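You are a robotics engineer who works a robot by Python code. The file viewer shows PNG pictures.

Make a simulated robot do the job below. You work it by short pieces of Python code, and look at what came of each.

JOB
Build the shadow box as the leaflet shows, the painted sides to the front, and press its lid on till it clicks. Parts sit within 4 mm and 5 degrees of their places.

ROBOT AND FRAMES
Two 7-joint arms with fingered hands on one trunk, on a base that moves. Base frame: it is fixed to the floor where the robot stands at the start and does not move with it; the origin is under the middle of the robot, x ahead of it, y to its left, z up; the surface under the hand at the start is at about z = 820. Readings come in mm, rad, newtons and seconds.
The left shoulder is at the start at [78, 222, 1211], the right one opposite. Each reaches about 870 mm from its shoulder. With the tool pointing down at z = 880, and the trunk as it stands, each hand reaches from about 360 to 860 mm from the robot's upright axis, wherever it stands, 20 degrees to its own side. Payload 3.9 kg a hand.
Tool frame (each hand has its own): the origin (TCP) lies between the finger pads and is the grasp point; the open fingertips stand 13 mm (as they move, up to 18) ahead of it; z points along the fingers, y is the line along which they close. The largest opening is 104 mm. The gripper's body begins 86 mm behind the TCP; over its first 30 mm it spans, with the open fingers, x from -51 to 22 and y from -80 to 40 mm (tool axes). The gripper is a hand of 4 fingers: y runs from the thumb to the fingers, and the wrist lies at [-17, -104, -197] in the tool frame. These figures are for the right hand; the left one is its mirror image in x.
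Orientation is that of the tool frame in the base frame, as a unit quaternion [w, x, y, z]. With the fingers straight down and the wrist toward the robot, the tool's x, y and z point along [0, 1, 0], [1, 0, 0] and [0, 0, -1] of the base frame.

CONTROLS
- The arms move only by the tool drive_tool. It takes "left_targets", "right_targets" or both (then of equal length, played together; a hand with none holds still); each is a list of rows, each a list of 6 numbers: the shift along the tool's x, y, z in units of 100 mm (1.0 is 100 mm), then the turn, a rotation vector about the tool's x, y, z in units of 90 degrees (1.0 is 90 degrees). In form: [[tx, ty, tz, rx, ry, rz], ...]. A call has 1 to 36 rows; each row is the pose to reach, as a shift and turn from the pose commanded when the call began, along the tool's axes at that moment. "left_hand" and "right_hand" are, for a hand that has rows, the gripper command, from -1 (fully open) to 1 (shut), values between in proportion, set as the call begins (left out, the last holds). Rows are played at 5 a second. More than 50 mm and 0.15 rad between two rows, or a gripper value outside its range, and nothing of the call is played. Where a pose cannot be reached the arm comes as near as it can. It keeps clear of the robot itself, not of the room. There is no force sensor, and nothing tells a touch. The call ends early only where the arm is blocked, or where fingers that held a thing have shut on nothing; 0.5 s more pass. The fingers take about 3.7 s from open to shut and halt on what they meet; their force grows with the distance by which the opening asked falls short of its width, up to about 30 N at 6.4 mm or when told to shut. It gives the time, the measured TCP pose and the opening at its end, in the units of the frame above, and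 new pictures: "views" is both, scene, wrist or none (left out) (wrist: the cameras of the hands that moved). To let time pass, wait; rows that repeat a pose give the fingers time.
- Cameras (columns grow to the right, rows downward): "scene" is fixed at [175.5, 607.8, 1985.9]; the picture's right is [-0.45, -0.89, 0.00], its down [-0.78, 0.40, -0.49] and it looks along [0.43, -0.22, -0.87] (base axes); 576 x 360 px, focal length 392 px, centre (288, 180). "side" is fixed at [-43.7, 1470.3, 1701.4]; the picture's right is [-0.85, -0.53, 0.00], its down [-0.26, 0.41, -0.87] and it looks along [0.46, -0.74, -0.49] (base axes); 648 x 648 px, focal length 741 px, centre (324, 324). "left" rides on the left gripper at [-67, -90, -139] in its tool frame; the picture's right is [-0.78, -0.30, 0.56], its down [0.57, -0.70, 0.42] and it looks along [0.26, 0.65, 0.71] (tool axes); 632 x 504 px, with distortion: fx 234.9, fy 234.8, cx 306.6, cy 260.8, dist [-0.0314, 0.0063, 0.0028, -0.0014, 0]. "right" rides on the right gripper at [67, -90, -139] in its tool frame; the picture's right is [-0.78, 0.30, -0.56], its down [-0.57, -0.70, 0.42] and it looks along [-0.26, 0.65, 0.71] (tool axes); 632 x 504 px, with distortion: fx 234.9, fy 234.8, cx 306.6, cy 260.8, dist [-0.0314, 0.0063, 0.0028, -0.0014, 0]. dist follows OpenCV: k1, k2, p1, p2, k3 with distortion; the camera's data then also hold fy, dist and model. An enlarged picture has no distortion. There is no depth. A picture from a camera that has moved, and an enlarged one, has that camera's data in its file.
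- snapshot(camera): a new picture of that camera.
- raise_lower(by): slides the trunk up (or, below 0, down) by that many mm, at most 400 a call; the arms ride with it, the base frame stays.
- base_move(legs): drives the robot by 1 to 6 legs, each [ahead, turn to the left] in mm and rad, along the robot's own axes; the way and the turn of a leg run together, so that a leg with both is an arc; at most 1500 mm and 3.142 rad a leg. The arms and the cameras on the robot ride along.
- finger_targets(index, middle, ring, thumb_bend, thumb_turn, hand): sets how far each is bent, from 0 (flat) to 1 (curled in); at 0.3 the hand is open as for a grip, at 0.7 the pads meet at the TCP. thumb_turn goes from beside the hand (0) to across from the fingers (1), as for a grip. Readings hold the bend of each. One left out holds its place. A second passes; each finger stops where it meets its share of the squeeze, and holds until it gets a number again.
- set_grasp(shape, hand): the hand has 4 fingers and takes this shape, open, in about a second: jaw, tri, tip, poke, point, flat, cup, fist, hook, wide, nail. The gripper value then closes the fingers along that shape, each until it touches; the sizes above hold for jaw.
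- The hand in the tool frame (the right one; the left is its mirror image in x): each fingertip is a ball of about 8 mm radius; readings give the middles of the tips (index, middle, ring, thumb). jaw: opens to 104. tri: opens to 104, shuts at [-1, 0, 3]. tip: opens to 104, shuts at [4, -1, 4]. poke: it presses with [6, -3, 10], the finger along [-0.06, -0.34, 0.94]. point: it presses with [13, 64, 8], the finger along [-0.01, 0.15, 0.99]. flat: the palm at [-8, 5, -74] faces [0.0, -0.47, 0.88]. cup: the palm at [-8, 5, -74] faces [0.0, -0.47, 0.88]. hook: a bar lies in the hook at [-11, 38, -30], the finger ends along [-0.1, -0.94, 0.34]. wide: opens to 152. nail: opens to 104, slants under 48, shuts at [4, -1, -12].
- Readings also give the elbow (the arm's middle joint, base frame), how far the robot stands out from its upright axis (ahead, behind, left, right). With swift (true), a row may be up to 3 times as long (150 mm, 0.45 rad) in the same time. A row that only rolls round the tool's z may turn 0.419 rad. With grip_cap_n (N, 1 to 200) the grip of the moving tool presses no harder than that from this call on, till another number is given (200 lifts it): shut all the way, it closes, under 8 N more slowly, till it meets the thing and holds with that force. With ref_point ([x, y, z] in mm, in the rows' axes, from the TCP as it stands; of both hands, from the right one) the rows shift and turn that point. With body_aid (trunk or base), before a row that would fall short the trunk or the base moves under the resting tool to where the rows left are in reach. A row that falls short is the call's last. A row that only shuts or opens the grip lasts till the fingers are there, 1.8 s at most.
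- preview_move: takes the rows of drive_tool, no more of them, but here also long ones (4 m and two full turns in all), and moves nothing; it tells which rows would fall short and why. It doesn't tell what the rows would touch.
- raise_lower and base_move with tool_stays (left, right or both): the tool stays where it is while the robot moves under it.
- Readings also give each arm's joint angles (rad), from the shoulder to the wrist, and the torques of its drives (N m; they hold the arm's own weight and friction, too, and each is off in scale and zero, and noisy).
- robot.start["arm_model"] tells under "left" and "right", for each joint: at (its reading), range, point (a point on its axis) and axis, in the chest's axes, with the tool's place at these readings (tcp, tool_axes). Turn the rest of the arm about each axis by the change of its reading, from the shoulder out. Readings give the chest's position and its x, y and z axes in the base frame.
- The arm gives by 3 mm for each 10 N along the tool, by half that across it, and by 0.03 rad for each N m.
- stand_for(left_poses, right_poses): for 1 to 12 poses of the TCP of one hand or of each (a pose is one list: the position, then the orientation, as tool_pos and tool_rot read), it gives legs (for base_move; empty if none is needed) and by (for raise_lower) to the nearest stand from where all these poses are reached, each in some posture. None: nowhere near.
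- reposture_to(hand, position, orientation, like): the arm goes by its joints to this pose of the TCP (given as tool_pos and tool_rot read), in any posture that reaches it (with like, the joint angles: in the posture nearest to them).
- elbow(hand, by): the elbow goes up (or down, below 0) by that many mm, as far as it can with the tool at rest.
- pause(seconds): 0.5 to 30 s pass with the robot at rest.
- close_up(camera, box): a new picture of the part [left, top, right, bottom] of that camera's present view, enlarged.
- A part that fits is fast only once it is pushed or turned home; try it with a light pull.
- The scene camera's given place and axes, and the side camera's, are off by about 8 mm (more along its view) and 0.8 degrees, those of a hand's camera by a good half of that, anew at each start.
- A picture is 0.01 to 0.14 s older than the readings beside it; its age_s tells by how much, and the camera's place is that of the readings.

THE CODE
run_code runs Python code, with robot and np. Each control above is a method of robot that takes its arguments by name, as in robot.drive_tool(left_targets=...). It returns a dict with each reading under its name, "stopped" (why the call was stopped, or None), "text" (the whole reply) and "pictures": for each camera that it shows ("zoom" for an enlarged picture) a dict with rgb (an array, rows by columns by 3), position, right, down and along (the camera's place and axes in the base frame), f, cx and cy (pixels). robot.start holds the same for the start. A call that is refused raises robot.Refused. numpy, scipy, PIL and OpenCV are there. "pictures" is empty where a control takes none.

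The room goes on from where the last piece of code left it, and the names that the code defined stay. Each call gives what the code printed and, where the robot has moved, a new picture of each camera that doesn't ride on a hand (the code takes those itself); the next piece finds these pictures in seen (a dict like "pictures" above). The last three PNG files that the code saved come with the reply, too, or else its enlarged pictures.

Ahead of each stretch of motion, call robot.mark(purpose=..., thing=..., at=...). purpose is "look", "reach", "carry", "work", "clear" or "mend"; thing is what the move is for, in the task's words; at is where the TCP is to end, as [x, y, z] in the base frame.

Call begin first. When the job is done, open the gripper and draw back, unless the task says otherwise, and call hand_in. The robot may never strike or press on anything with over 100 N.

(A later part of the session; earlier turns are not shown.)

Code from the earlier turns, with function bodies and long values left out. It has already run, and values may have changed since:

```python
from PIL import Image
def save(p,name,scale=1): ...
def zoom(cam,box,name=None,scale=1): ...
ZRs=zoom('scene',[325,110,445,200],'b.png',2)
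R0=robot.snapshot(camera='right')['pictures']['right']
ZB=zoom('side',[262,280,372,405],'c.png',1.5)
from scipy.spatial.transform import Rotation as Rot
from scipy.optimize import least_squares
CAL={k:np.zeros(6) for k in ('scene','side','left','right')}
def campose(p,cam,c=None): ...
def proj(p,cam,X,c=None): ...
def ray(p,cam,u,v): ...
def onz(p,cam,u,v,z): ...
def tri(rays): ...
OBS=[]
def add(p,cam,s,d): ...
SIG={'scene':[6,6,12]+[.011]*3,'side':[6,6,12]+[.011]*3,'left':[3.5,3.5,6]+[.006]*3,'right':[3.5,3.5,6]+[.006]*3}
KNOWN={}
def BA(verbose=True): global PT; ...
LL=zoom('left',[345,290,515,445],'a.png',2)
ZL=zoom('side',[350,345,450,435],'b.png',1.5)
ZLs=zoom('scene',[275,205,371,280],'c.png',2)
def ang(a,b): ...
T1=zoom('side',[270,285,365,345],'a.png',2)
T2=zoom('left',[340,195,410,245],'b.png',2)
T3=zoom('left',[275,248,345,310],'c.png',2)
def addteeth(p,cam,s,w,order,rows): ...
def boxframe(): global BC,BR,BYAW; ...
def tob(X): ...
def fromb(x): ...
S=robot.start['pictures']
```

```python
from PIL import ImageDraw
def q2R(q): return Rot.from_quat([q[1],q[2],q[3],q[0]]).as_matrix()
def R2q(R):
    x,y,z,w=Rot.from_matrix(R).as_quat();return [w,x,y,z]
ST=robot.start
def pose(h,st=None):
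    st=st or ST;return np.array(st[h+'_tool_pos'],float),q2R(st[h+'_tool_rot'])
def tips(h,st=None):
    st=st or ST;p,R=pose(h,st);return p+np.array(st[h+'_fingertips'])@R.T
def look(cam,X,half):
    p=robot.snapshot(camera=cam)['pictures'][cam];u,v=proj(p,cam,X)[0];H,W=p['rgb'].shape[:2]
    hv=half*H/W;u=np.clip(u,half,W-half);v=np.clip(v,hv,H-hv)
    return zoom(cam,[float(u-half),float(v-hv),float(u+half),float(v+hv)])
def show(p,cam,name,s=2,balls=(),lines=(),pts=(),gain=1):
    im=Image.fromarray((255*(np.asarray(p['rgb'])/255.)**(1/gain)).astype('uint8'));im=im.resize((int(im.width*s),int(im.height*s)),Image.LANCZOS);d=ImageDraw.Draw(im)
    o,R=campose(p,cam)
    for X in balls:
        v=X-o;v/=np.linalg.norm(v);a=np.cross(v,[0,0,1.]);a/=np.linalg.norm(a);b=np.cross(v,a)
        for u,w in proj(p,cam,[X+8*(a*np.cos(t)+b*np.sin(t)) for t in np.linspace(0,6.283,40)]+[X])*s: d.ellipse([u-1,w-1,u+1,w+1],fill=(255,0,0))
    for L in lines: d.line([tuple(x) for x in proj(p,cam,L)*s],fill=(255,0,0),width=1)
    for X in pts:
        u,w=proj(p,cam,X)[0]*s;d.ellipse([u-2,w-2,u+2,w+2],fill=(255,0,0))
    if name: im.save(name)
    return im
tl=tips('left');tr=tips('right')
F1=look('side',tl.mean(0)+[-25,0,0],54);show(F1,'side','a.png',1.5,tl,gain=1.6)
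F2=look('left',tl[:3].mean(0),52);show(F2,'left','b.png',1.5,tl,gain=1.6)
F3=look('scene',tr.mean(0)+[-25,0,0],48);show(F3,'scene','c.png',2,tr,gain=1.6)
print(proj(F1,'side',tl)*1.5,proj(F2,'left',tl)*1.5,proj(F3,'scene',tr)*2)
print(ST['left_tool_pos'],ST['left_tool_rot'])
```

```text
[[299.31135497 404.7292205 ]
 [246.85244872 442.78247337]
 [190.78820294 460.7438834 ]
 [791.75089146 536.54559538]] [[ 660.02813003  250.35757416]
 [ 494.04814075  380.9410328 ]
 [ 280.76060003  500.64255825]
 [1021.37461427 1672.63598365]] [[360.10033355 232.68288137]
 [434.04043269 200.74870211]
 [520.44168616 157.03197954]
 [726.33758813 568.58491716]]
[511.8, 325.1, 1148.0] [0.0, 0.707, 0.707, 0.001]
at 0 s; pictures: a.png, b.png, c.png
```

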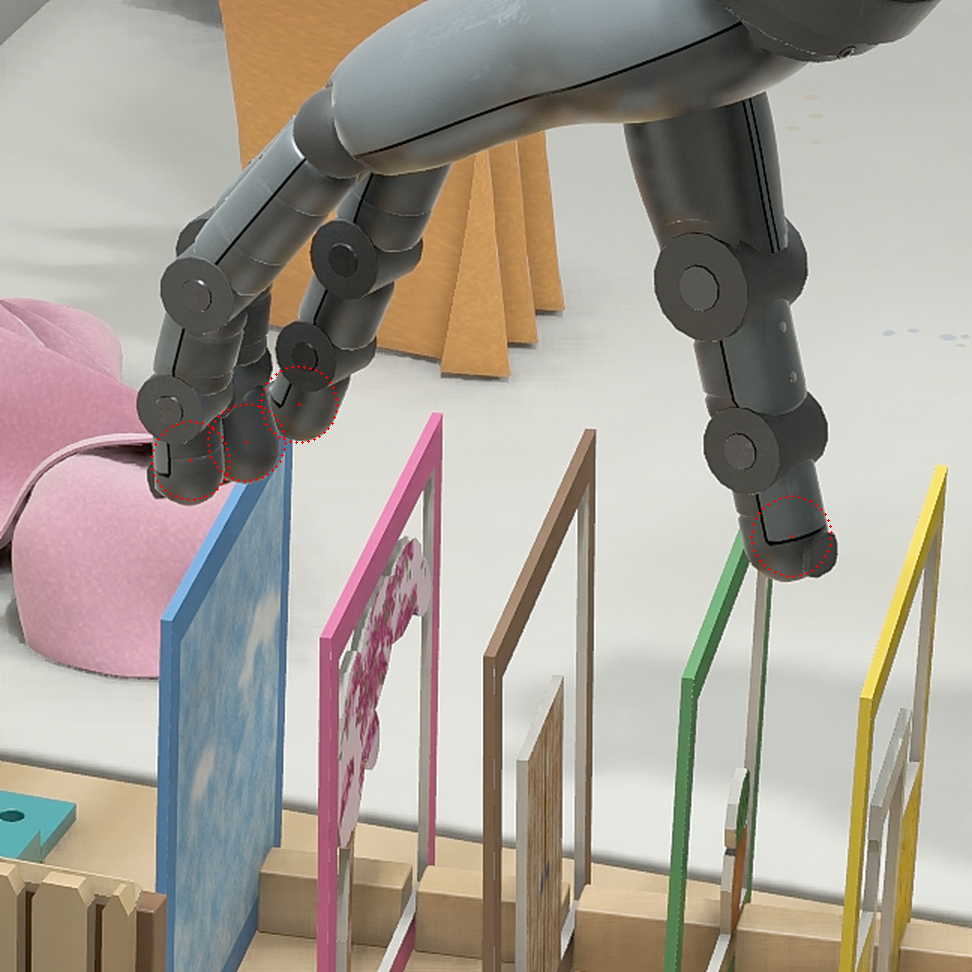

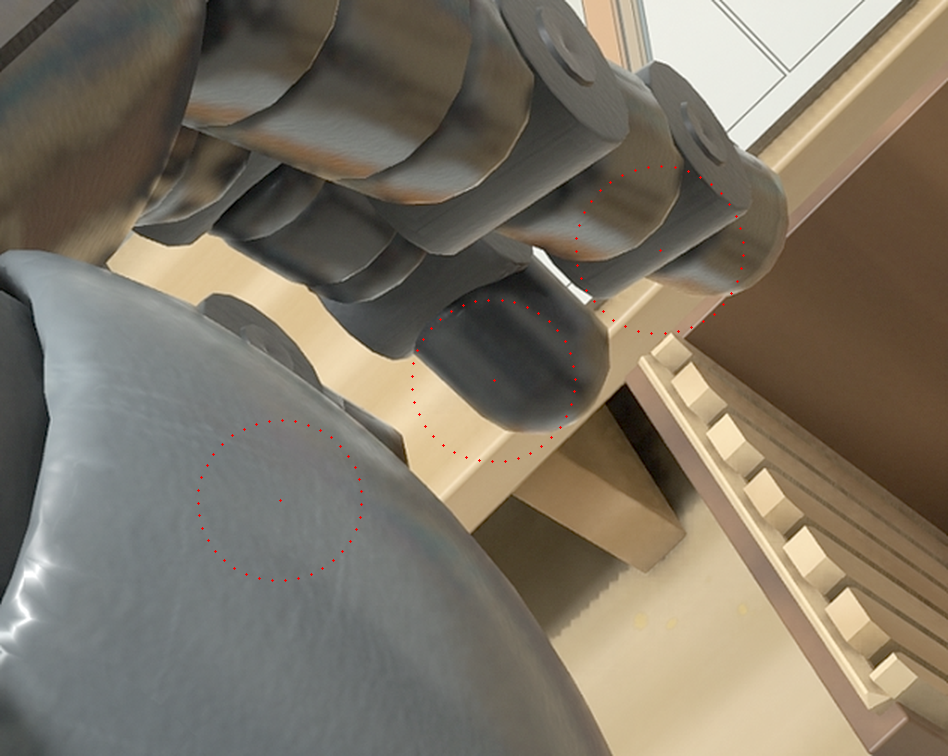

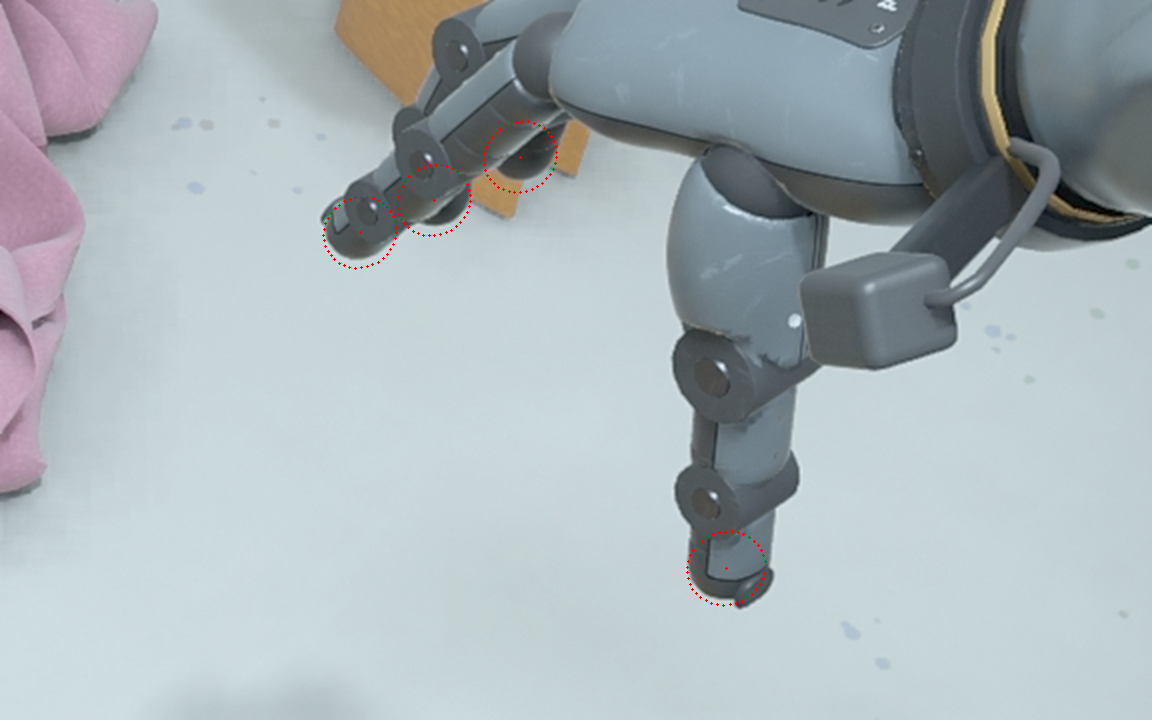

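```python
add(F1,'side',1.5,dict(kl0=(301,404),kl1=(247,444),kl2=(189,465),kl3=(785,538)))
add(F2,'left',1.5,dict(kl0=(704,211),kl1=(528,351)))
add(F3,'scene',2,dict(kr0=(358,225),kr1=(436,191),kr2=(522,146),kr3=(726,560)))
for i in range(4): KNOWN[f'kl{i}']=(tl[i],0.8);KNOWN[f'kr{i}']=(tr[i],1.2)
BA(False);boxframe()
for k in ('bl','pi','br','gr','ye','gl'): print(k,((PT[k+'TL']+PT[k+'TR'])/2).round(1),ang(k+'TR',k+'TL'),PT[k+'BL'].round(1))
print(PT['sp1'],PT['knob'])
R0d=np.array([[0,1,0],[1,0,0],[0,0,-1.]]).T
def Rdown(yaw_deg,pitch=0): return Rot.from_euler('z',yaw_deg,degrees=True).as_matrix()@Rot.from_euler('y',pitch,degrees=True).as_matrix()@R0d
CMD={'left':(np.array(ST['left_tool_pos'],float),R0d.copy()),'right':(np.array(ST['right_tool_pos'],float),R0d.copy())}
def seg(a,b,n,ease=False):
    rv=Rot.from_matrix(a[1].T@b[1]).as_rotvec();ts=np.arange(1,n+1)/n
    if ease: ts=0.5*ts+0.5*(3*ts**2-2*ts**3)
    return [(a[0]+(np.array(b[0])-a[0])*t,a[1]@Rot.from_rotvec(rv*t).as_matrix()) for t in ts]
def line(a,b,step=30,ease=False):
    n=max(1,int(np.ceil(np.linalg.norm(np.array(b[0])-a[0])/step)),int(np.ceil(Rot.from_matrix(a[1].T@b[1]).magnitude()/0.1)))
    return seg(a,b,n,ease)
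def rows(h,P):
    p,R=CMD[h];return [list(map(float,np.r_[R.T@(q-p)/100,Rot.from_matrix(R.T@Q).as_rotvec()/(np.pi/2)])) for q,Q in P]
def rep(h='left'):
    p,R=pose(h);print(h,'t',ST['time'],'stopped',ST['stopped'],'pos',p,'err',(p-CMD[h][0]).round(1),'rot err deg',np.degrees(Rot.from_matrix(R@CMD[h][1].T).as_rotvec()).round(2),'open',ST[h+'_opening'],'\n tips',ST[h+'_fingertips'],'bend',ST[h+'_bend'],'\n torq',ST[h+'_joint torques'],'q',ST[h+'_joint angles'])
def go(left=None,right=None,**kw):
    global ST
    if left: kw['left_targets']=rows('left',left)
    if right: kw['right_targets']=rows('right',right)
    ST=robot.drive_tool(**kw)
    if left: CMD['left']=left[-1];rep('left')
    if right: CMD['right']=right[-1];rep('right')
    if ST['stopped']: print(ST['text'])
    return ST['stopped']
def gv(mm): return 1-2*mm/104
P=[(np.array([738,37,975.]),Rdown(16.8)),(np.array([738,37,1150.]),Rdown(16.8)),(np.array([741,320,1150.]),Rdown(10)),(np.array([741,320,985.]),Rdown(10)),(np.array([524,-28,975.]),Rdown(16.8)),(np.array([524,-28,1150.]),Rdown(16.8)),(np.array([495,311,865.]),Rdown(10))]
print(robot.preview_move(left_targets=rows('left',P))['text'])
print(robot.preview_move(right_targets=rows('right',[(np.array([590,-290,1175.]),Rdown(35))]))['text'])
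print(tri([ray(S['scene'],'scene',427,10),ray(S['side'],'side',386,157)]),tri([ray(S['scene'],'scene',436,69),ray(S['side'],'side',396,240)]))
```

```text
scene [  3.6  -0.9 -13.2] [-0.25  0.52  0.24]
side [ 0.  -2.4 -8.1] [-0.04  0.17  0.37]
left [-1.6  4.3  6. ] [0.03 0.18 0.19]
right [-1.9 -2.4 -8.6] [ 0.19 -0.1   0.02]
box [694.24 315.9  971.32] 10.02 [-25.4 143.7   0.1]
bl [735.9  40.2 979.5] (148.4, 106.78) [712.3 113.  834.5]
pi [696.3  28.1 979.1] (148.8, 106.68) [672.6  97.2 828.2]
br [655.3  16.1 979.3] (148.7, 106.74) [628.6  85.9 829.4]
gr [606.9   1.4 979.1] (148.9, 106.71) [584.9  73.7 830. ]
ye [563.6 -11.4 979.4] (149.1, 106.6) [542.   60.8 829.5]
gl [520.7 -24.4 979. ] (149.7, 106.7) [498.5  48.6 830.3]
[603.73697961 376.62442176 819.54281633] [491.97390606 315.83033969 878.82395899]
every row is in reach
left fingertips at the last pose, as now bent (base frame): [[555.0, 309.0, 862.0], [552.0, 332.0, 861.0], [548.0, 356.0, 865.0], [436.0, 300.0, 864.0]]
right hand would fall short: row 1 (row 1: joint 7 at its end (1 is at the shoulder); short by 74.0 mm and 0.227 rad; another posture of the arm reaches the last pose; with body_aid the robot looks for a place from which the rows are in reach)
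right fingertips at the last pose, as now bent (base frame): [[631.0, -246.0, 1173.0], [645.0, -264.0, 1172.0], [658.0, -284.0, 1176.0], [541.0, -324.0, 1175.0]]
(array([ 915.18049912, -333.01486071, 1119.62004217]), [39.07, 39.07]) (array([ 932.54346518, -506.03180028,  787.34131935]), [13.44, 13.44])
at 0 s; pictures: scene, side
```

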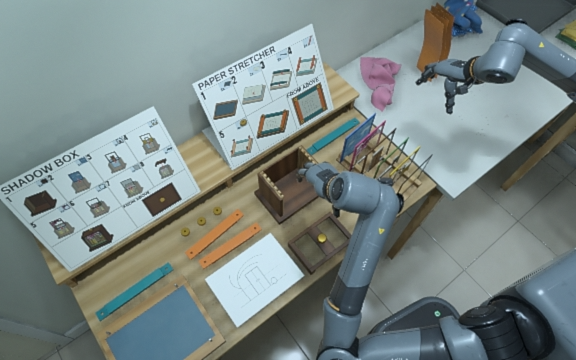

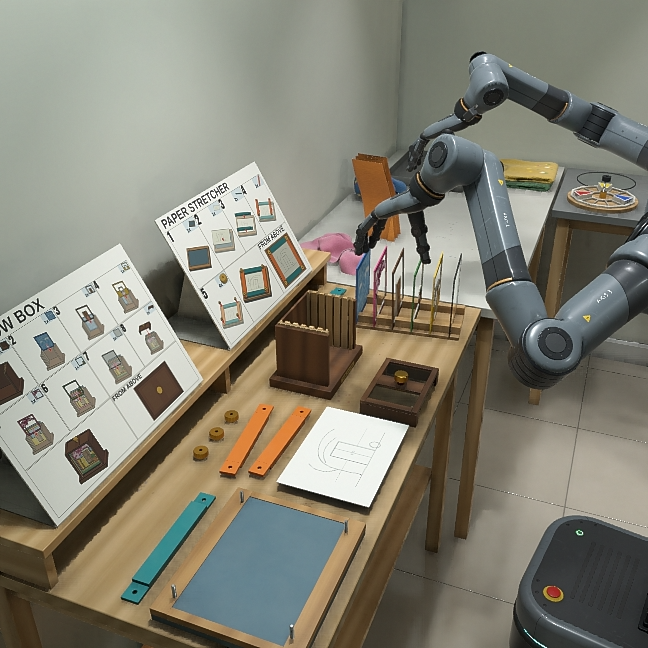

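```python
for X,y in [([640,-270,1175.],12),([640,-270,1175.],5),([630,-270,1175.],0),([660,-260,1175.],15)]:
    print(X,y,robot.preview_move(right_targets=rows('right',line(CMD['right'],(np.array(X),Rdown(y)))))['text'][:200])
    Rw=Rdown(y);dR=Rw@R0d.T
    pp=dict(R0);pp['position']=np.array(X)+Rw@[67,-90,-139]
    for k in ('right','down','along'): pp[k]=dR@R0[k]
    print(proj(pp,'right',[fromb([45,75,971]),fromb([-45,75,971]),fromb([-45,-75,971]),fromb([0,0,1130]),PT['blTL'],PT['glTL']]).round())
```

```text
[640, -270, 1175.0] 12 every row is in reach
right fingertips at the last pose, as now bent (base frame): [[695.0, -245.0, 1173.0], [701.0, -268.0, 1172.0], [705.0, -291.0, 1176.0], [581.0, -282.0, 1175.0]]
[[-101.  -34.]
 [-279.  -78.]
 [ -54.   68.]
 [-355. -362.]
 [  72.  130.]
 [-177.  235.]]
[640, -270, 1175.0] 5 every row is in reach
right fingertips at the last pose, as now bent (base frame): [[698.0, -252.0, 1173.0], [701.0, -275.0, 1172.0], [702.0, -299.0, 1176.0], [580.0, -275.0, 1175.0]]
[[ -296.  -100.]
 [ -778.  -247.]
 [ -156.    63.]
 [-1608. -1241.]
 [   28.   133.]
 [ -278.   282.]]
[630, -270, 1175.0] 0 every row is in reach
right fingertips at the last pose, as now bent (base frame): [[689.0, -257.0, 1173.0], [690.0, -280.0, 1172.0], [689.0, -304.0, 1176.0], [570.0, -270.0, 1175.0]]
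[[ -548.  -193.]
 [-1662.  -540.]
 [ -240.    57.]
 [-5216. -3626.]
 [    0.   135.]
 [ -323.   314.]]
[660, -260, 1175.0] 15 right hand would fall short: row 6 (row 6: joint 7 at its end (1 is at the shoulder); short by 10.0 mm and 0.017 rad; another posture of the arm reaches the last pose; with body_aid the robot looks fo
[[ -69.  -19.]
 [-222.  -53.]
 [ -39.   75.]
 [-259. -285.]
 [  79.  137.]
 [-184.  239.]]
at 0 s; pictures: scene, side
```

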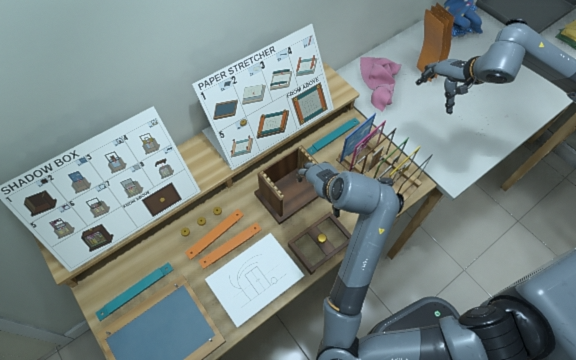

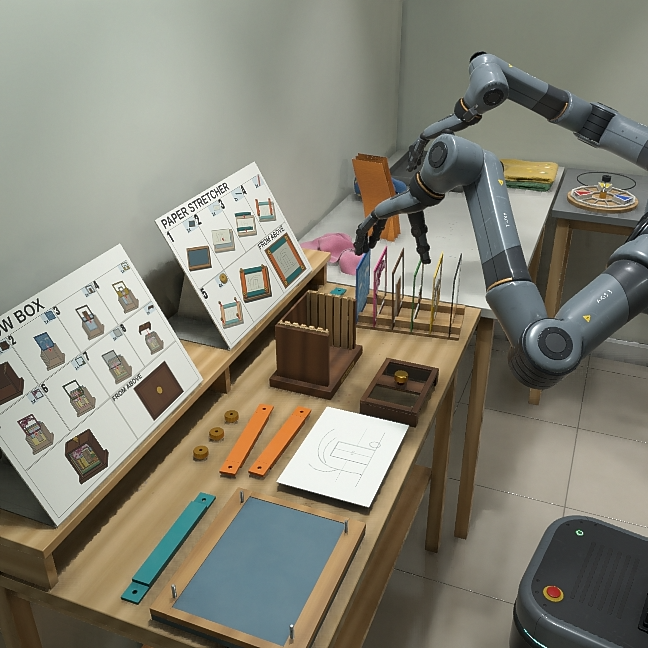

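```python
def bez(a,ctrl,b,n=None,step=35):
    C=np.array([a[0]]+list(ctrl)+[b[0]],float);t=np.linspace(0,1,400)[:,None]
    from math import comb
    m=len(C)-1;B=sum(comb(m,i)*t**i*(1-t)**(m-i)*C[i] for i in range(m+1))
    s=np.r_[0,np.cumsum(np.linalg.norm(np.diff(B,axis=0),axis=1))]
    n=n or int(np.ceil(s[-1]/step));u=np.arange(1,n+1)/n;u=0.4*u+0.6*(3*u**2-2*u**3)
    rv=Rot.from_matrix(a[1].T@b[1]).as_rotvec()
    return [(np.array([np.interp(x*s[-1],s,B[:,k]) for k in range(3)]),a[1]@Rot.from_rotvec(rv*x).as_matrix()) for x in u]
def topc(k): return (PT[k+'TL']+PT[k+'TR'])/2
RY=16.72
tgt=topc('bl')+[0,0,28]
robot.mark(purpose='reach',thing='blue sky panel',at=tgt.round(1).tolist())
ST=robot.set_grasp(shape='tri',hand='left');rep()
PL=bez(CMD['left'],[tgt+[0,0,110]],(tgt,Rdown(RY)),n=14)
PR=seg(CMD['right'],(np.array([625,-280,1175.]),R0d),14,True)
go(PL,PR,left_hand=gv(24))
```

```text
left t 0.9 stopped None pos [ 511.7  325.1 1148. ] err [-0.1  0.   0. ] rot err deg [ 0.08 -0.08  0.  ] open 103.7 
 tips [[-11.3, 59.5, 3.1], [10.6, 60.0, 3.9], [30.0, -7.3, -47.6], [0.4, -60.2, 1.0]] bend [0.3, 0.3, 0.92, 0.3, 0.98] 
 torq [9.67, 8.35, 7.38, 0.94, -1.0, 0.65, 0.05] q [0.393, 1.112, 0.138, 2.255, 1.086, -1.758, 0.649]
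left t 4.2 stopped None pos [ 735.8   37.7 1007.7] err [-0.1 -2.5  0.2] rot err deg [ 0.18 -0.14 -0.05] open 24.4 
 tips [[-9.5, 19.9, 4.3], [11.6, 19.5, 3.8], [30.1, -7.5, -53.8], [-0.2, -21.0, 1.5]] bend [0.6, 0.61, 0.95, 0.6, 1.0] 
 torq [18.21, 3.87, 7.79, 3.51, -1.39, 0.33, 0.1] q [1.194, 0.372, -0.925, 1.187, 0.539, -1.466, 1.197]
right t 4.2 stopped None pos [ 625.  -279.8 1177.2] err [0.  0.2 2.2] rot err deg [0.   0.   0.08] open 103.7 
 tips [[11.1, 59.0, 3.1], [-10.8, 59.5, 3.7], [-34.2, 59.1, 0.2], [0.2, -59.6, 1.0]] bend [0.3, 0.3, 0.3, 0.3, 0.98] 
 torq [16.5, 7.3, 6.73, -0.65, 0.52, -0.48, 0.07] q [1.162, 1.346, -0.668, 1.517, -1.791, 1.388, -2.723]
at 4 s; pictures: scene, side
```

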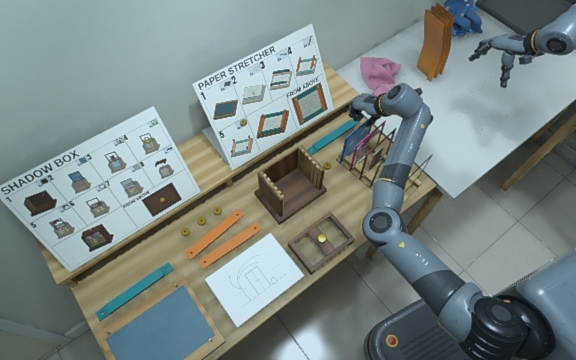

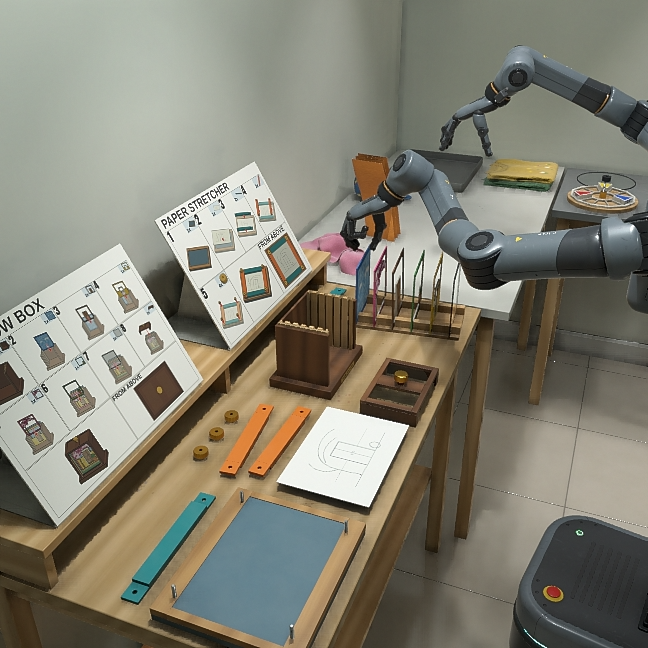

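```python
print(ST['text'])
tl1=tips('left');ST1=ST
L1=robot.snapshot(camera='left')['pictures']['left']
show(L1,'left','a.png',2,tl1,pts=[PT[n] for n in PT if n[0] not in 'kt'],gain=1.3)
F4=look('side',tl1[[0,1,3]].mean(0)+[-25,0,-30],54);show(F4,'side','b.png',1.5,tl1,pts=[PT[n] for n in PT if n[0] not in 'kt'],gain=1.6)
F5=look('left',tl1[[0,1,3]].mean(0)+[0,0,-20],100);show(F5,'left','c.png',2,tl1,pts=[PT[n] for n in PT if n[0] not in 'kt'],gain=1.6)
print(proj(F4,'side',tl1)*1.5,proj(F5,'left',tl1)*2)
```

```text
time: 4.2
left_tool_pos: [735.8, 37.7, 1007.7]
left_tool_rot: [0.0, 0.597, 0.802, 0.002]
left_opening: 24.4
left_shape: tri
left_bend: [0.6, 0.61, 0.95, 0.6, 1.0]
left_fingertips: [[-9.5, 19.9, 4.3], [11.6, 19.5, 3.8], [30.1, -7.5, -53.8], [-0.2, -21.0, 1.5]]
left_joint angles: [1.194, 0.372, -0.925, 1.187, 0.539, -1.466, 1.197]
left_joint torques: [18.21, 3.87, 7.79, 3.51, -1.39, 0.33, 0.1]
left_elbow: [368.0, 245.1, 1135.7]
right_tool_pos: [625.0, -279.8, 1177.2]
right_tool_rot: [0.0, 0.707, 0.708, 0.0]
right_opening: 103.7
right_shape: jaw
right_bend: [0.3, 0.3, 0.3, 0.3, 0.98]
right_fingertips: [[11.1, 59.0, 3.1], [-10.8, 59.5, 3.7], [-34.2, 59.1, 0.2], [0.2, -59.6, 1.0]]
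right_joint angles: [1.162, 1.346, -0.668, 1.517, -1.791, 1.388, -2.723]
right_joint torques: [16.5, 7.3, 6.73, -0.65, 0.52, -0.48, 0.07]
right_elbow: [244.9, -458.7, 1254.4]
left joints allow a turn about the tool's z of: [1.571, -0.698]
right joints allow a turn about the tool's z of: [2.269, -0.175]
trunk travel left (down, up): [-662.0, 278.0]
robot x, y, heading: [0.3, 2.9, 0.005]
stands out: [792.0, 235.0, 320.0, 530.0]
chest position: [0.2, -1.1, 1210.2]
chest axes: [[1.0, 0.0, -0.0001], [0.0, 1.0, 0.0], [0.0001, 0.0, 1.0]]
[[363.94864588 346.28091632]
 [347.60375284 374.9822915 ]
 [438.23305793 206.56742371]
 [507.11066114 365.69801736]] [[576.76258891 324.45516678]
 [447.28792629 417.49712339]
 [ -6.67168878 548.54867943]
 [616.75457699 645.42654952]]
at 4 s; pictures: a.png, b.png, c.png
```

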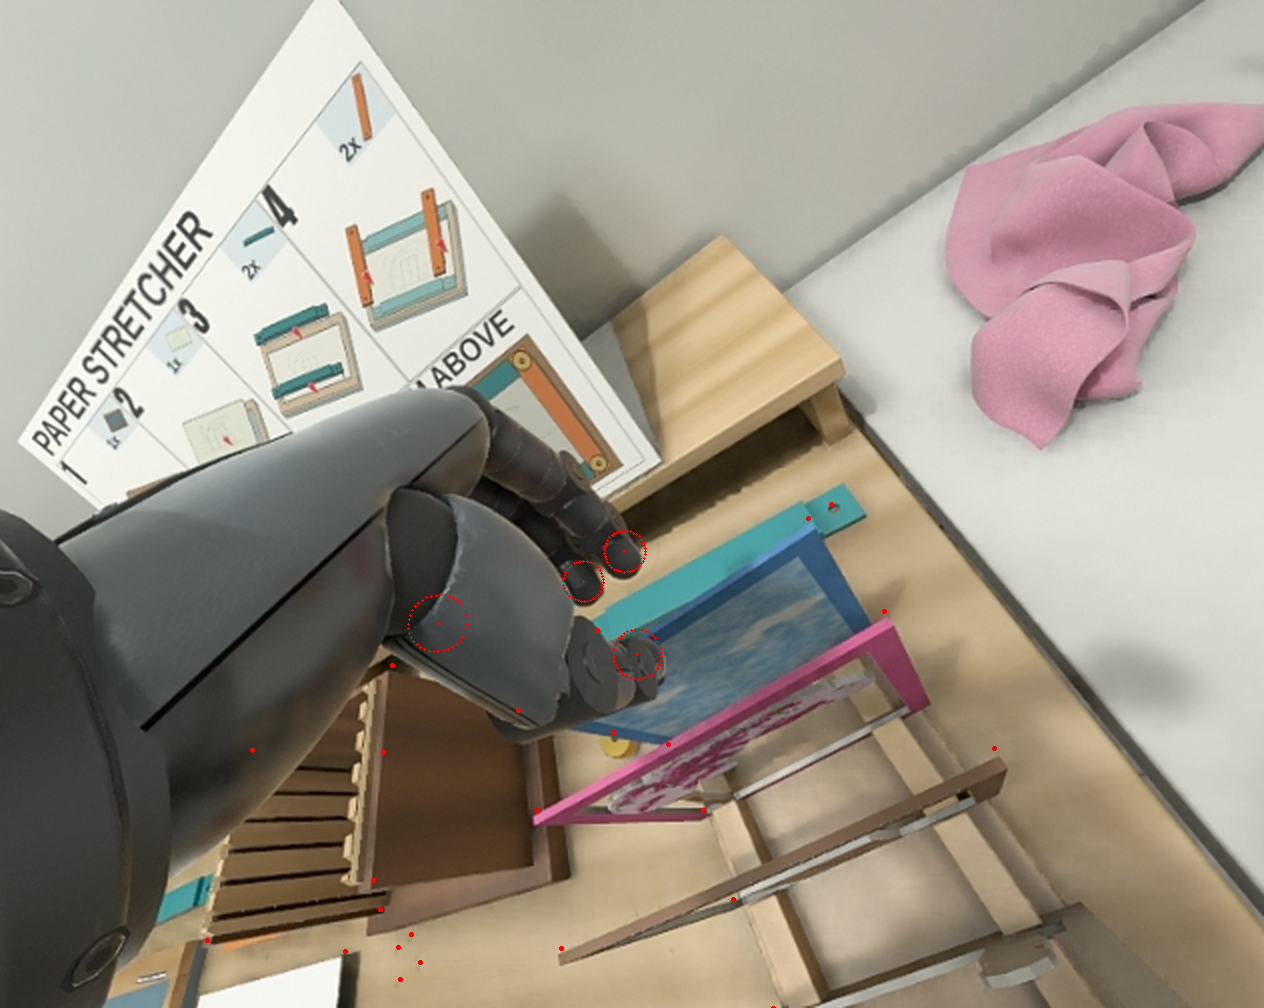

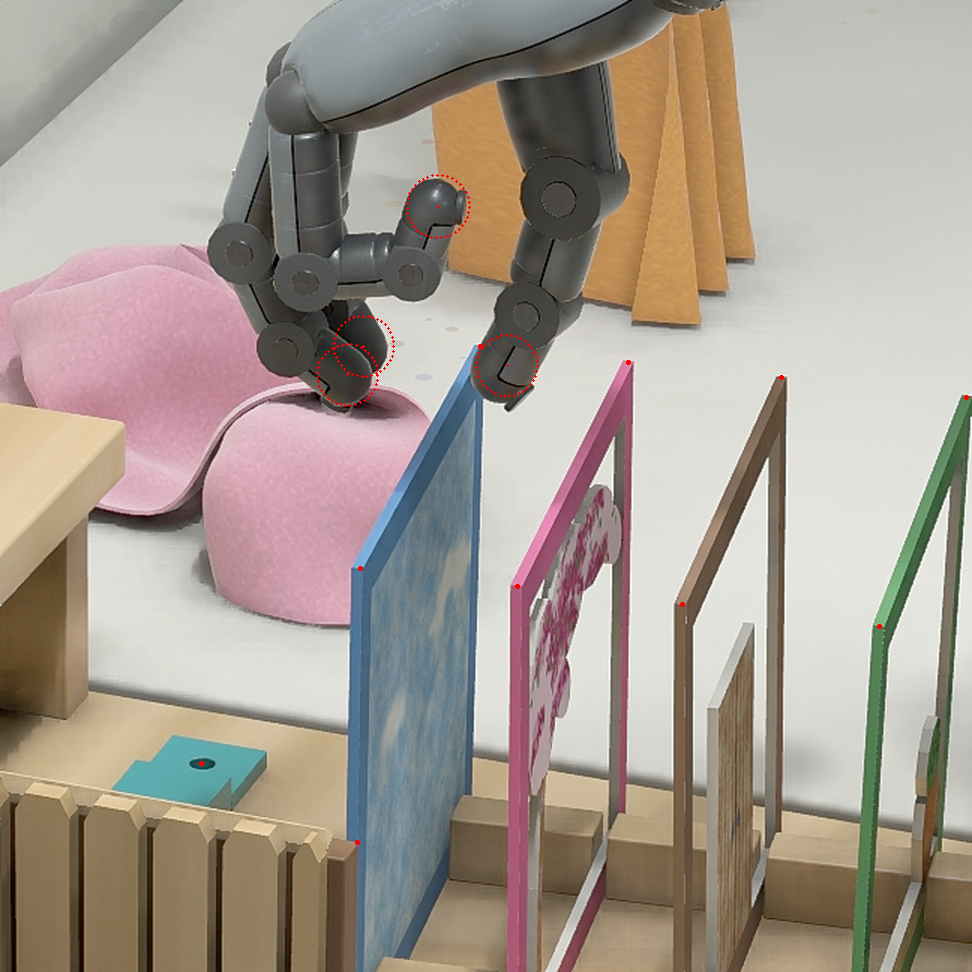

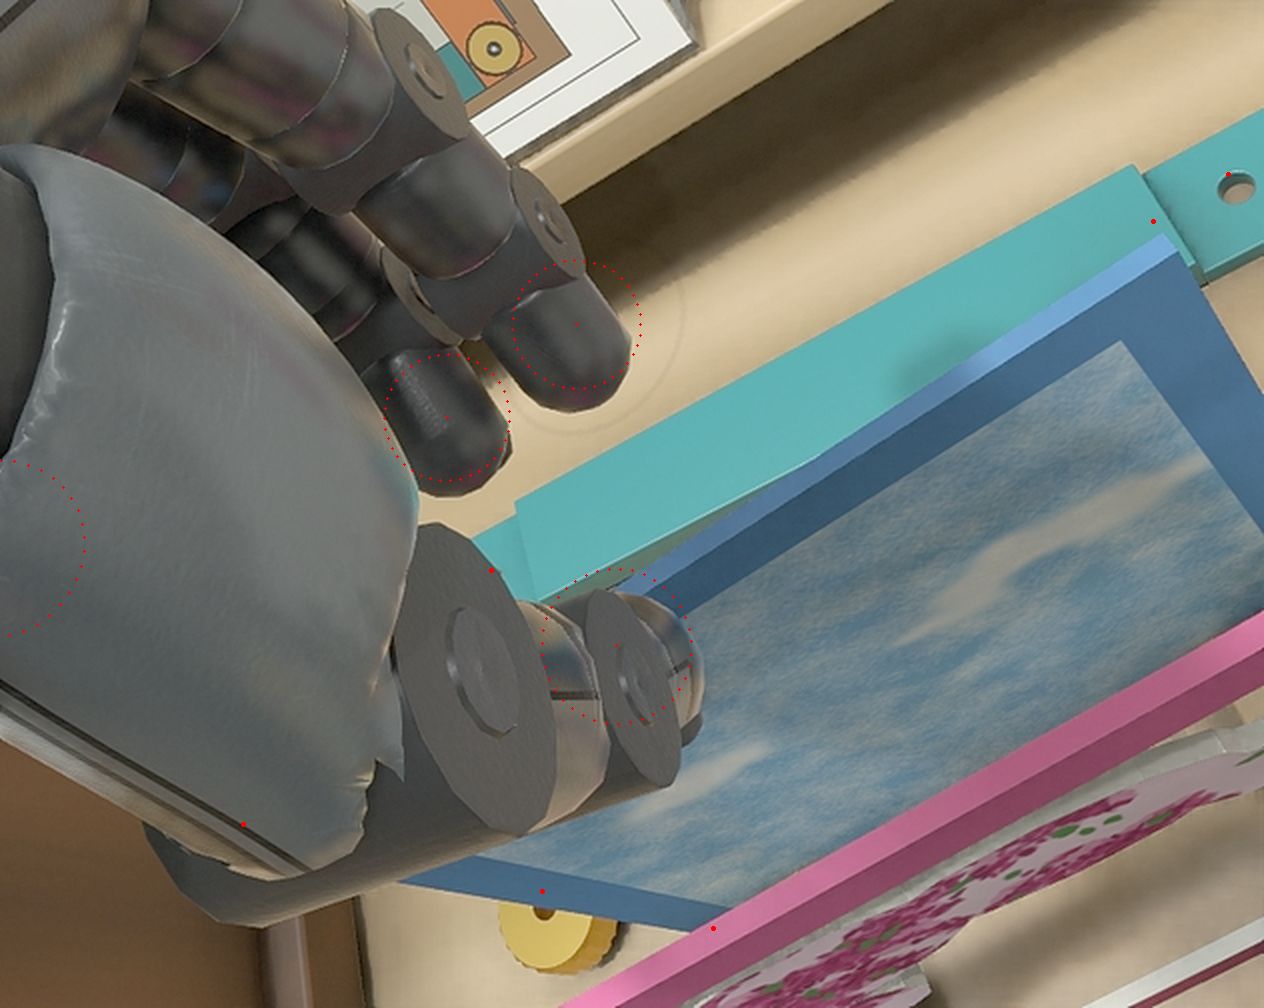

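```python
G1=zoom('left',[85,320,300,500]);show(G1,'left','a.png',2,gain=1.3)
G2=zoom('left',[370,235,540,420]);show(G2,'left','b.png',2,gain=1.3)
G3=zoom('scene',[245,140,341,226]);show(G3,'scene','c.png',2.5,gain=1.3)
```

```text
at 4 s; pictures: a.png, b.png, c.png
```

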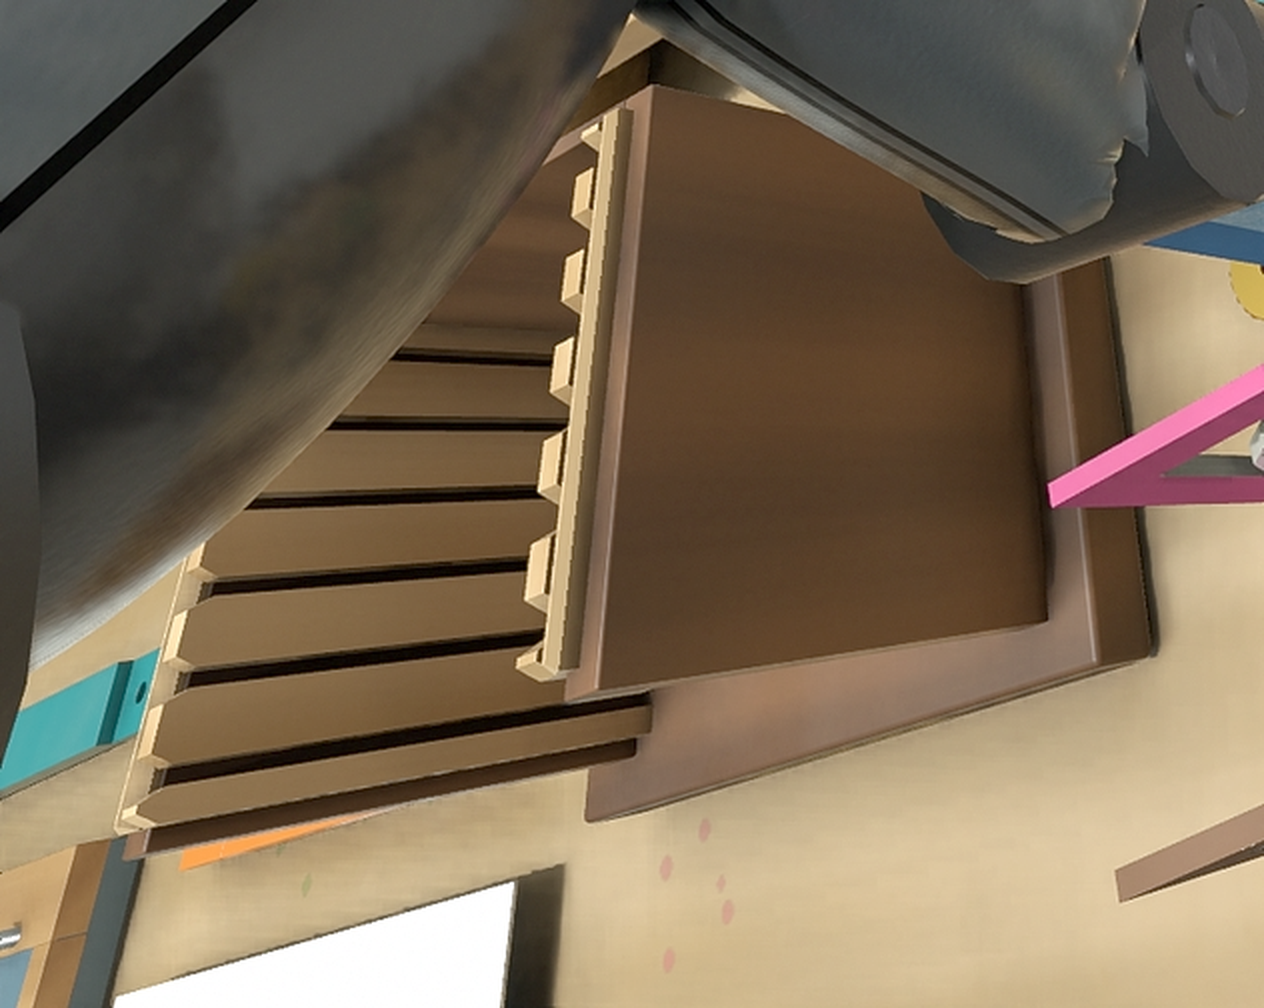

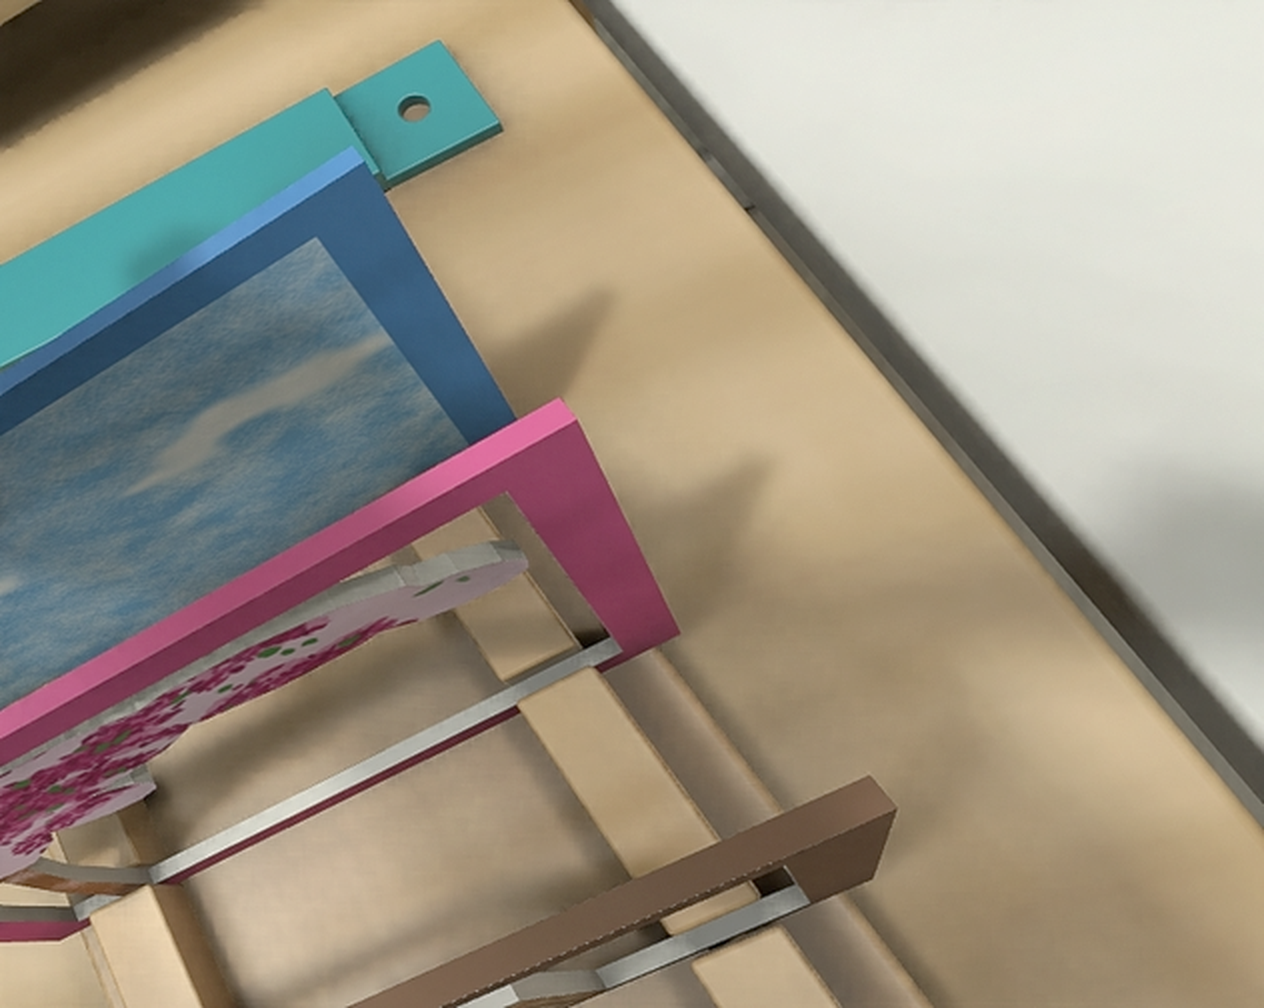

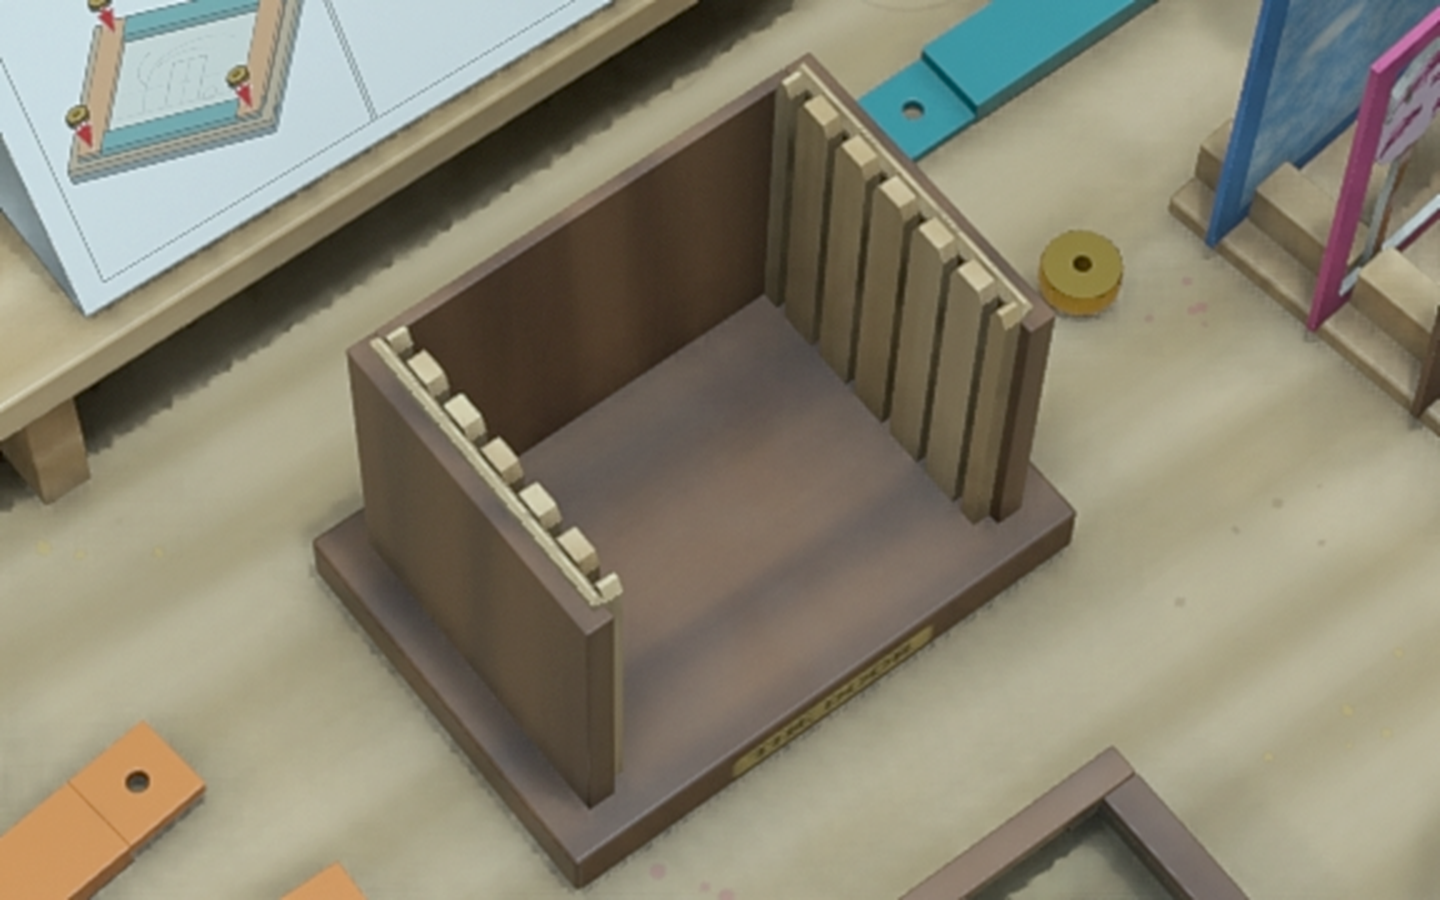

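```python
OBS[:]=[o for o in OBS if not (o[1] is F2)]
add(G1,'left',2,dict(wRF=(598,694),wRB=(651,85),wLF=(124,859),piTL=(1050,497),brTL=(1118,887),sp1=(705,830),sp2=(727,912),sp3=(667,868),sp4=(669,960),papA=(514,881),tR5ib=(532,543),tR5if=(525,597),tR4ib=(545,440),tR4if=(538,490),tR3ib=(556,346),tR3if=(551,391),tR2ib=(567,258),tR2if=(562,300),tR1ib=(576,177),tR1if=(572,216)))
add(G2,'left',2,dict(hole2=(414,108),blTR=(358,153),piTR=(568,408),brTR=(883,792)))
add(G3,'scene',2.5,dict(wRF=(1054,316),nut=(1082,263),hole=(913,110)))
add(F4,'side',1.5,dict(ka0=(361,345),ka1=(346,378),ka2=(436,206),ka3=(504,369)))
for i in range(4): KNOWN[f'ka{i}']=(tl1[i],1.5);KNOWN[f'kl{i}']=(tl[i],1.5);KNOWN[f'kr{i}']=(tr[i],2)
VC={}
def vkey(p): return tuple(np.round(p['position'],1))
def campose(p,cam,c=None):
    if c is None: c=CAL[cam]+VC.get(vkey(p),0)
    R=np.array([p['right'],p['down'],p['along']],float).T
    U,_,Vt=np.linalg.svd(R);R=U@Vt
    return np.array(p['position'],float)+R@c[:3], R@Rot.from_rotvec(c[3:]).as_matrix()
def BA(verbose=False):
    global PT
    from scipy.sparse import lil_matrix
    names=sorted({o[0] for o in OBS});names=[n for n in names if n in KNOWN or len({vkey(o[1]) for o in OBS if o[0]==n})>1]
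    obs=[o for o in OBS if o[0] in names]
    X0=[KNOWN[n][0] if n in KNOWN else tri([ray(*o[1:]) for o in obs if o[0]==n])[0] for n in names]
    cams=list(CAL);vs=sorted({vkey(o[1]) for o in obs if o[2]=='left'});nc=6*(4+len(vs))
    groups={}
    for o in obs: groups.setdefault(id(o[1]),[]).append(o)
    G=[(g[0][1],g[0][2],[names.index(o[0]) for o in g],np.array([o[3:] for o in g])) for g in groups.values()]
    def res(x):
        C=x[:nc].reshape(-1,6);X=x[nc:].reshape(-1,3);r=[]
        for p,cam,idx,uv in G:
            c=C[cams.index(cam)]+(C[4+vs.index(vkey(p))] if cam=='left' else 0)
            r.append(((proj(p,cam,X[idx],c)-uv)/0.6).ravel())
        for i,k in enumerate(cams): r.append(C[i]/SIG[k])
        r.append((C[4:]/([.3]*3+[.0012]*3)).ravel())
        for n,(P,s) in KNOWN.items():
            if n in names: r.append((X[names.index(n)]-P)/s)
        return np.concatenate(r)
    s=least_squares(res,np.r_[np.concatenate([CAL[k] for k in cams]),np.zeros(6*len(vs)),np.ravel(X0)],loss='soft_l1',f_scale=2,x_scale='jac',max_nfev=40)
    C=s.x[:nc].reshape(-1,6)
    for i,k in enumerate(cams): CAL[k]=C[i]
    for i,k in enumerate(vs): VC[k]=C[4+i]
    PT=dict(zip(names,s.x[nc:].reshape(-1,3)))
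    for k,c in list(CAL.items())+list(enumerate(VC.values())): print(k,c[:3].round(1),np.degrees(c[3:]).round(2))
    e=[(round(float(np.linalg.norm(proj(o[1],o[2],PT[o[0]])[0]-o[3:])),1),o[0],o[2]) for o in obs];print(np.mean([x[0] for x in e]),sorted(e)[::-1][:8])
BA();boxframe()
for k in ('bl','pi','br','gr','ye','gl'): print(k,topc(k).round(1),ang(k+'TR',k+'TL'),PT[k+'BL'].round(1))
print(PT['sp1'],PT['knob'],PT['wLFb'])
for n in KNOWN: print(n,(PT[n]-KNOWN[n][0]).round(1))
a=onz(G2,'left',870/2,775/2,PT['brTR'][2]);b=onz(G2,'left',897/2,809/2,PT['brTR'][2]);print('thick',np.linalg.norm(a-b))
p,R=pose('left');print('panel top in tool',R.T@(topc('bl')-p))
```

```text
scene [ 3.6 -3.4 -3.6] [-0.26  0.7   0.27]
side [-1.8 -2.7  5.9] [0.   0.28 0.34]
left [1.2 1.  9.2] [0.04 0.35 0.13]
right [-0.9 -2.3 -5.2] [ 0.01 -0.02 -0.03]
0 [ 0.1  0.1 -0. ] [-0.01  0.03  0.09]
1 [-0.  -0.1  0. ] [ 0.01 -0.02 -0.08]
0.305 [(2.3, 'wRF', 'left'), (1.7, 'piBL', 'left'), (1.4, 'lidFL', 'scene'), (1.4, 'blTR', 'right'), (1.0, 'yeTL', 'scene'), (1.0, 'wRF', 'left'), (1.0, 'tR3if', 'side'), (0.9, 'wRF', 'side')]
box [695.57 311.2  970.1 ] 9.93 [-25.  142.8  -0.1]
bl [737.   36.6 978.1] (148.4, 106.82) [713.1 109.1 834.2]
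pi [697.2  25.  978.2] (148.7, 106.66) [673.8  93.4 828. ]
br [656.8  12.9 978.3] (148.5, 106.61) [629.9  82.3 829.3]
gr [608.4  -1.5 978.3] (148.3, 106.64) [586.4  70.2 829.9]
ye [565.4 -14.2 978.6] (148.6, 106.52) [543.8  57.4 829.5]
gl [522.6 -27.  978.3] (149.1, 106.62) [500.5  45.4 830.3]
[605.62054135 371.37424265 819.06398544] [494.40764169 311.33316297 878.35596866] [624.31790598 384.54149652 842.98061612]
kl0 [-0.7 -0.5  0.3]
kr0 [0.3 0.2 0. ]
kl1 [-0.5 -0.2 -0. ]
kr1 [ 0.  -0.6  0.5]
kl2 [-0.2  0.1 -0.5]
kr2 [ 0.3 -0.5  0.7]
kl3 [1.4 0.5 0. ]
kr3 [0.6 0.1 0.2]
ka0 [-0.1 -0.3  0.4]
ka1 [-0.6 -0.1 -0.5]
ka2 [-0.1 -0.1 -0. ]
ka3 [-0.   0.3 -0.6]
thick 2.985893982880748
panel top in tool [-1.44763951  0.69935422 29.62939866]
at 4 s; pictures: none, as the robot has not moved
```

```python
def off(): return pose('left')[0]-CMD['left'][0]
def grasp_pose(k,depth=1.5):
    R=Rdown(RY);return topc(k)-R@np.array([0.5,-0.5,-depth]),R
g,Rg=grasp_pose('bl')
robot.mark(purpose='reach',thing='blue sky panel',at=g.round(1).tolist())
go(seg(CMD['left'],(g-off(),Rg),3,True))
go([CMD['left']],left_hand=1,grip_cap_n=12)
F=look('side',g+[0,0,-30],54);show(F,'side','a.png',1.5,pts=[PT['blTL'],PT['blTR']],gain=1.6)
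F=look('left',g+[0,-20,-20],100);show(F,'left','b.png',2,pts=[PT['blTL'],PT['blTR']],gain=1.6)
```

```text
left t 5.2 stopped None pos [738.3  38.  976.2] err [ 0.6 -0.8 -0.1] rot err deg [ 0.18 -0.14 -0.05] open 24.4 
 tips [[-9.5, 19.9, 4.3], [11.6, 19.5, 3.8], [30.1, -7.5, -53.8], [-0.2, -21.0, 1.5]] bend [0.6, 0.61, 0.95, 0.6, 1.0] 
 torq [18.26, 3.42, 7.2, 3.79, -1.35, 0.39, 0.1] q [1.157, 0.351, -0.948, 1.152, 0.51, -1.412, 1.211]
left t 6.9 stopped None pos [738.3  37.9 976.4] err [ 0.6 -0.9  0.1] rot err deg [ 0.18 -0.14 -0.05] open 0.1 
 tips [[-7.6, 4.2, 4.9], [11.6, 5.1, 3.3], [30.2, -6.9, -57.9], [0.1, -10.1, 2.9]] bend [0.7, 0.71, 0.98, 0.69, 1.0] 
 torq [18.37, 3.07, 7.45, 3.84, -1.35, 0.33, 0.04] q [1.157, 0.353, -0.948, 1.154, 0.508, -1.412, 1.211]
at 7 s; pictures: scene, side, a.png, b.png
```

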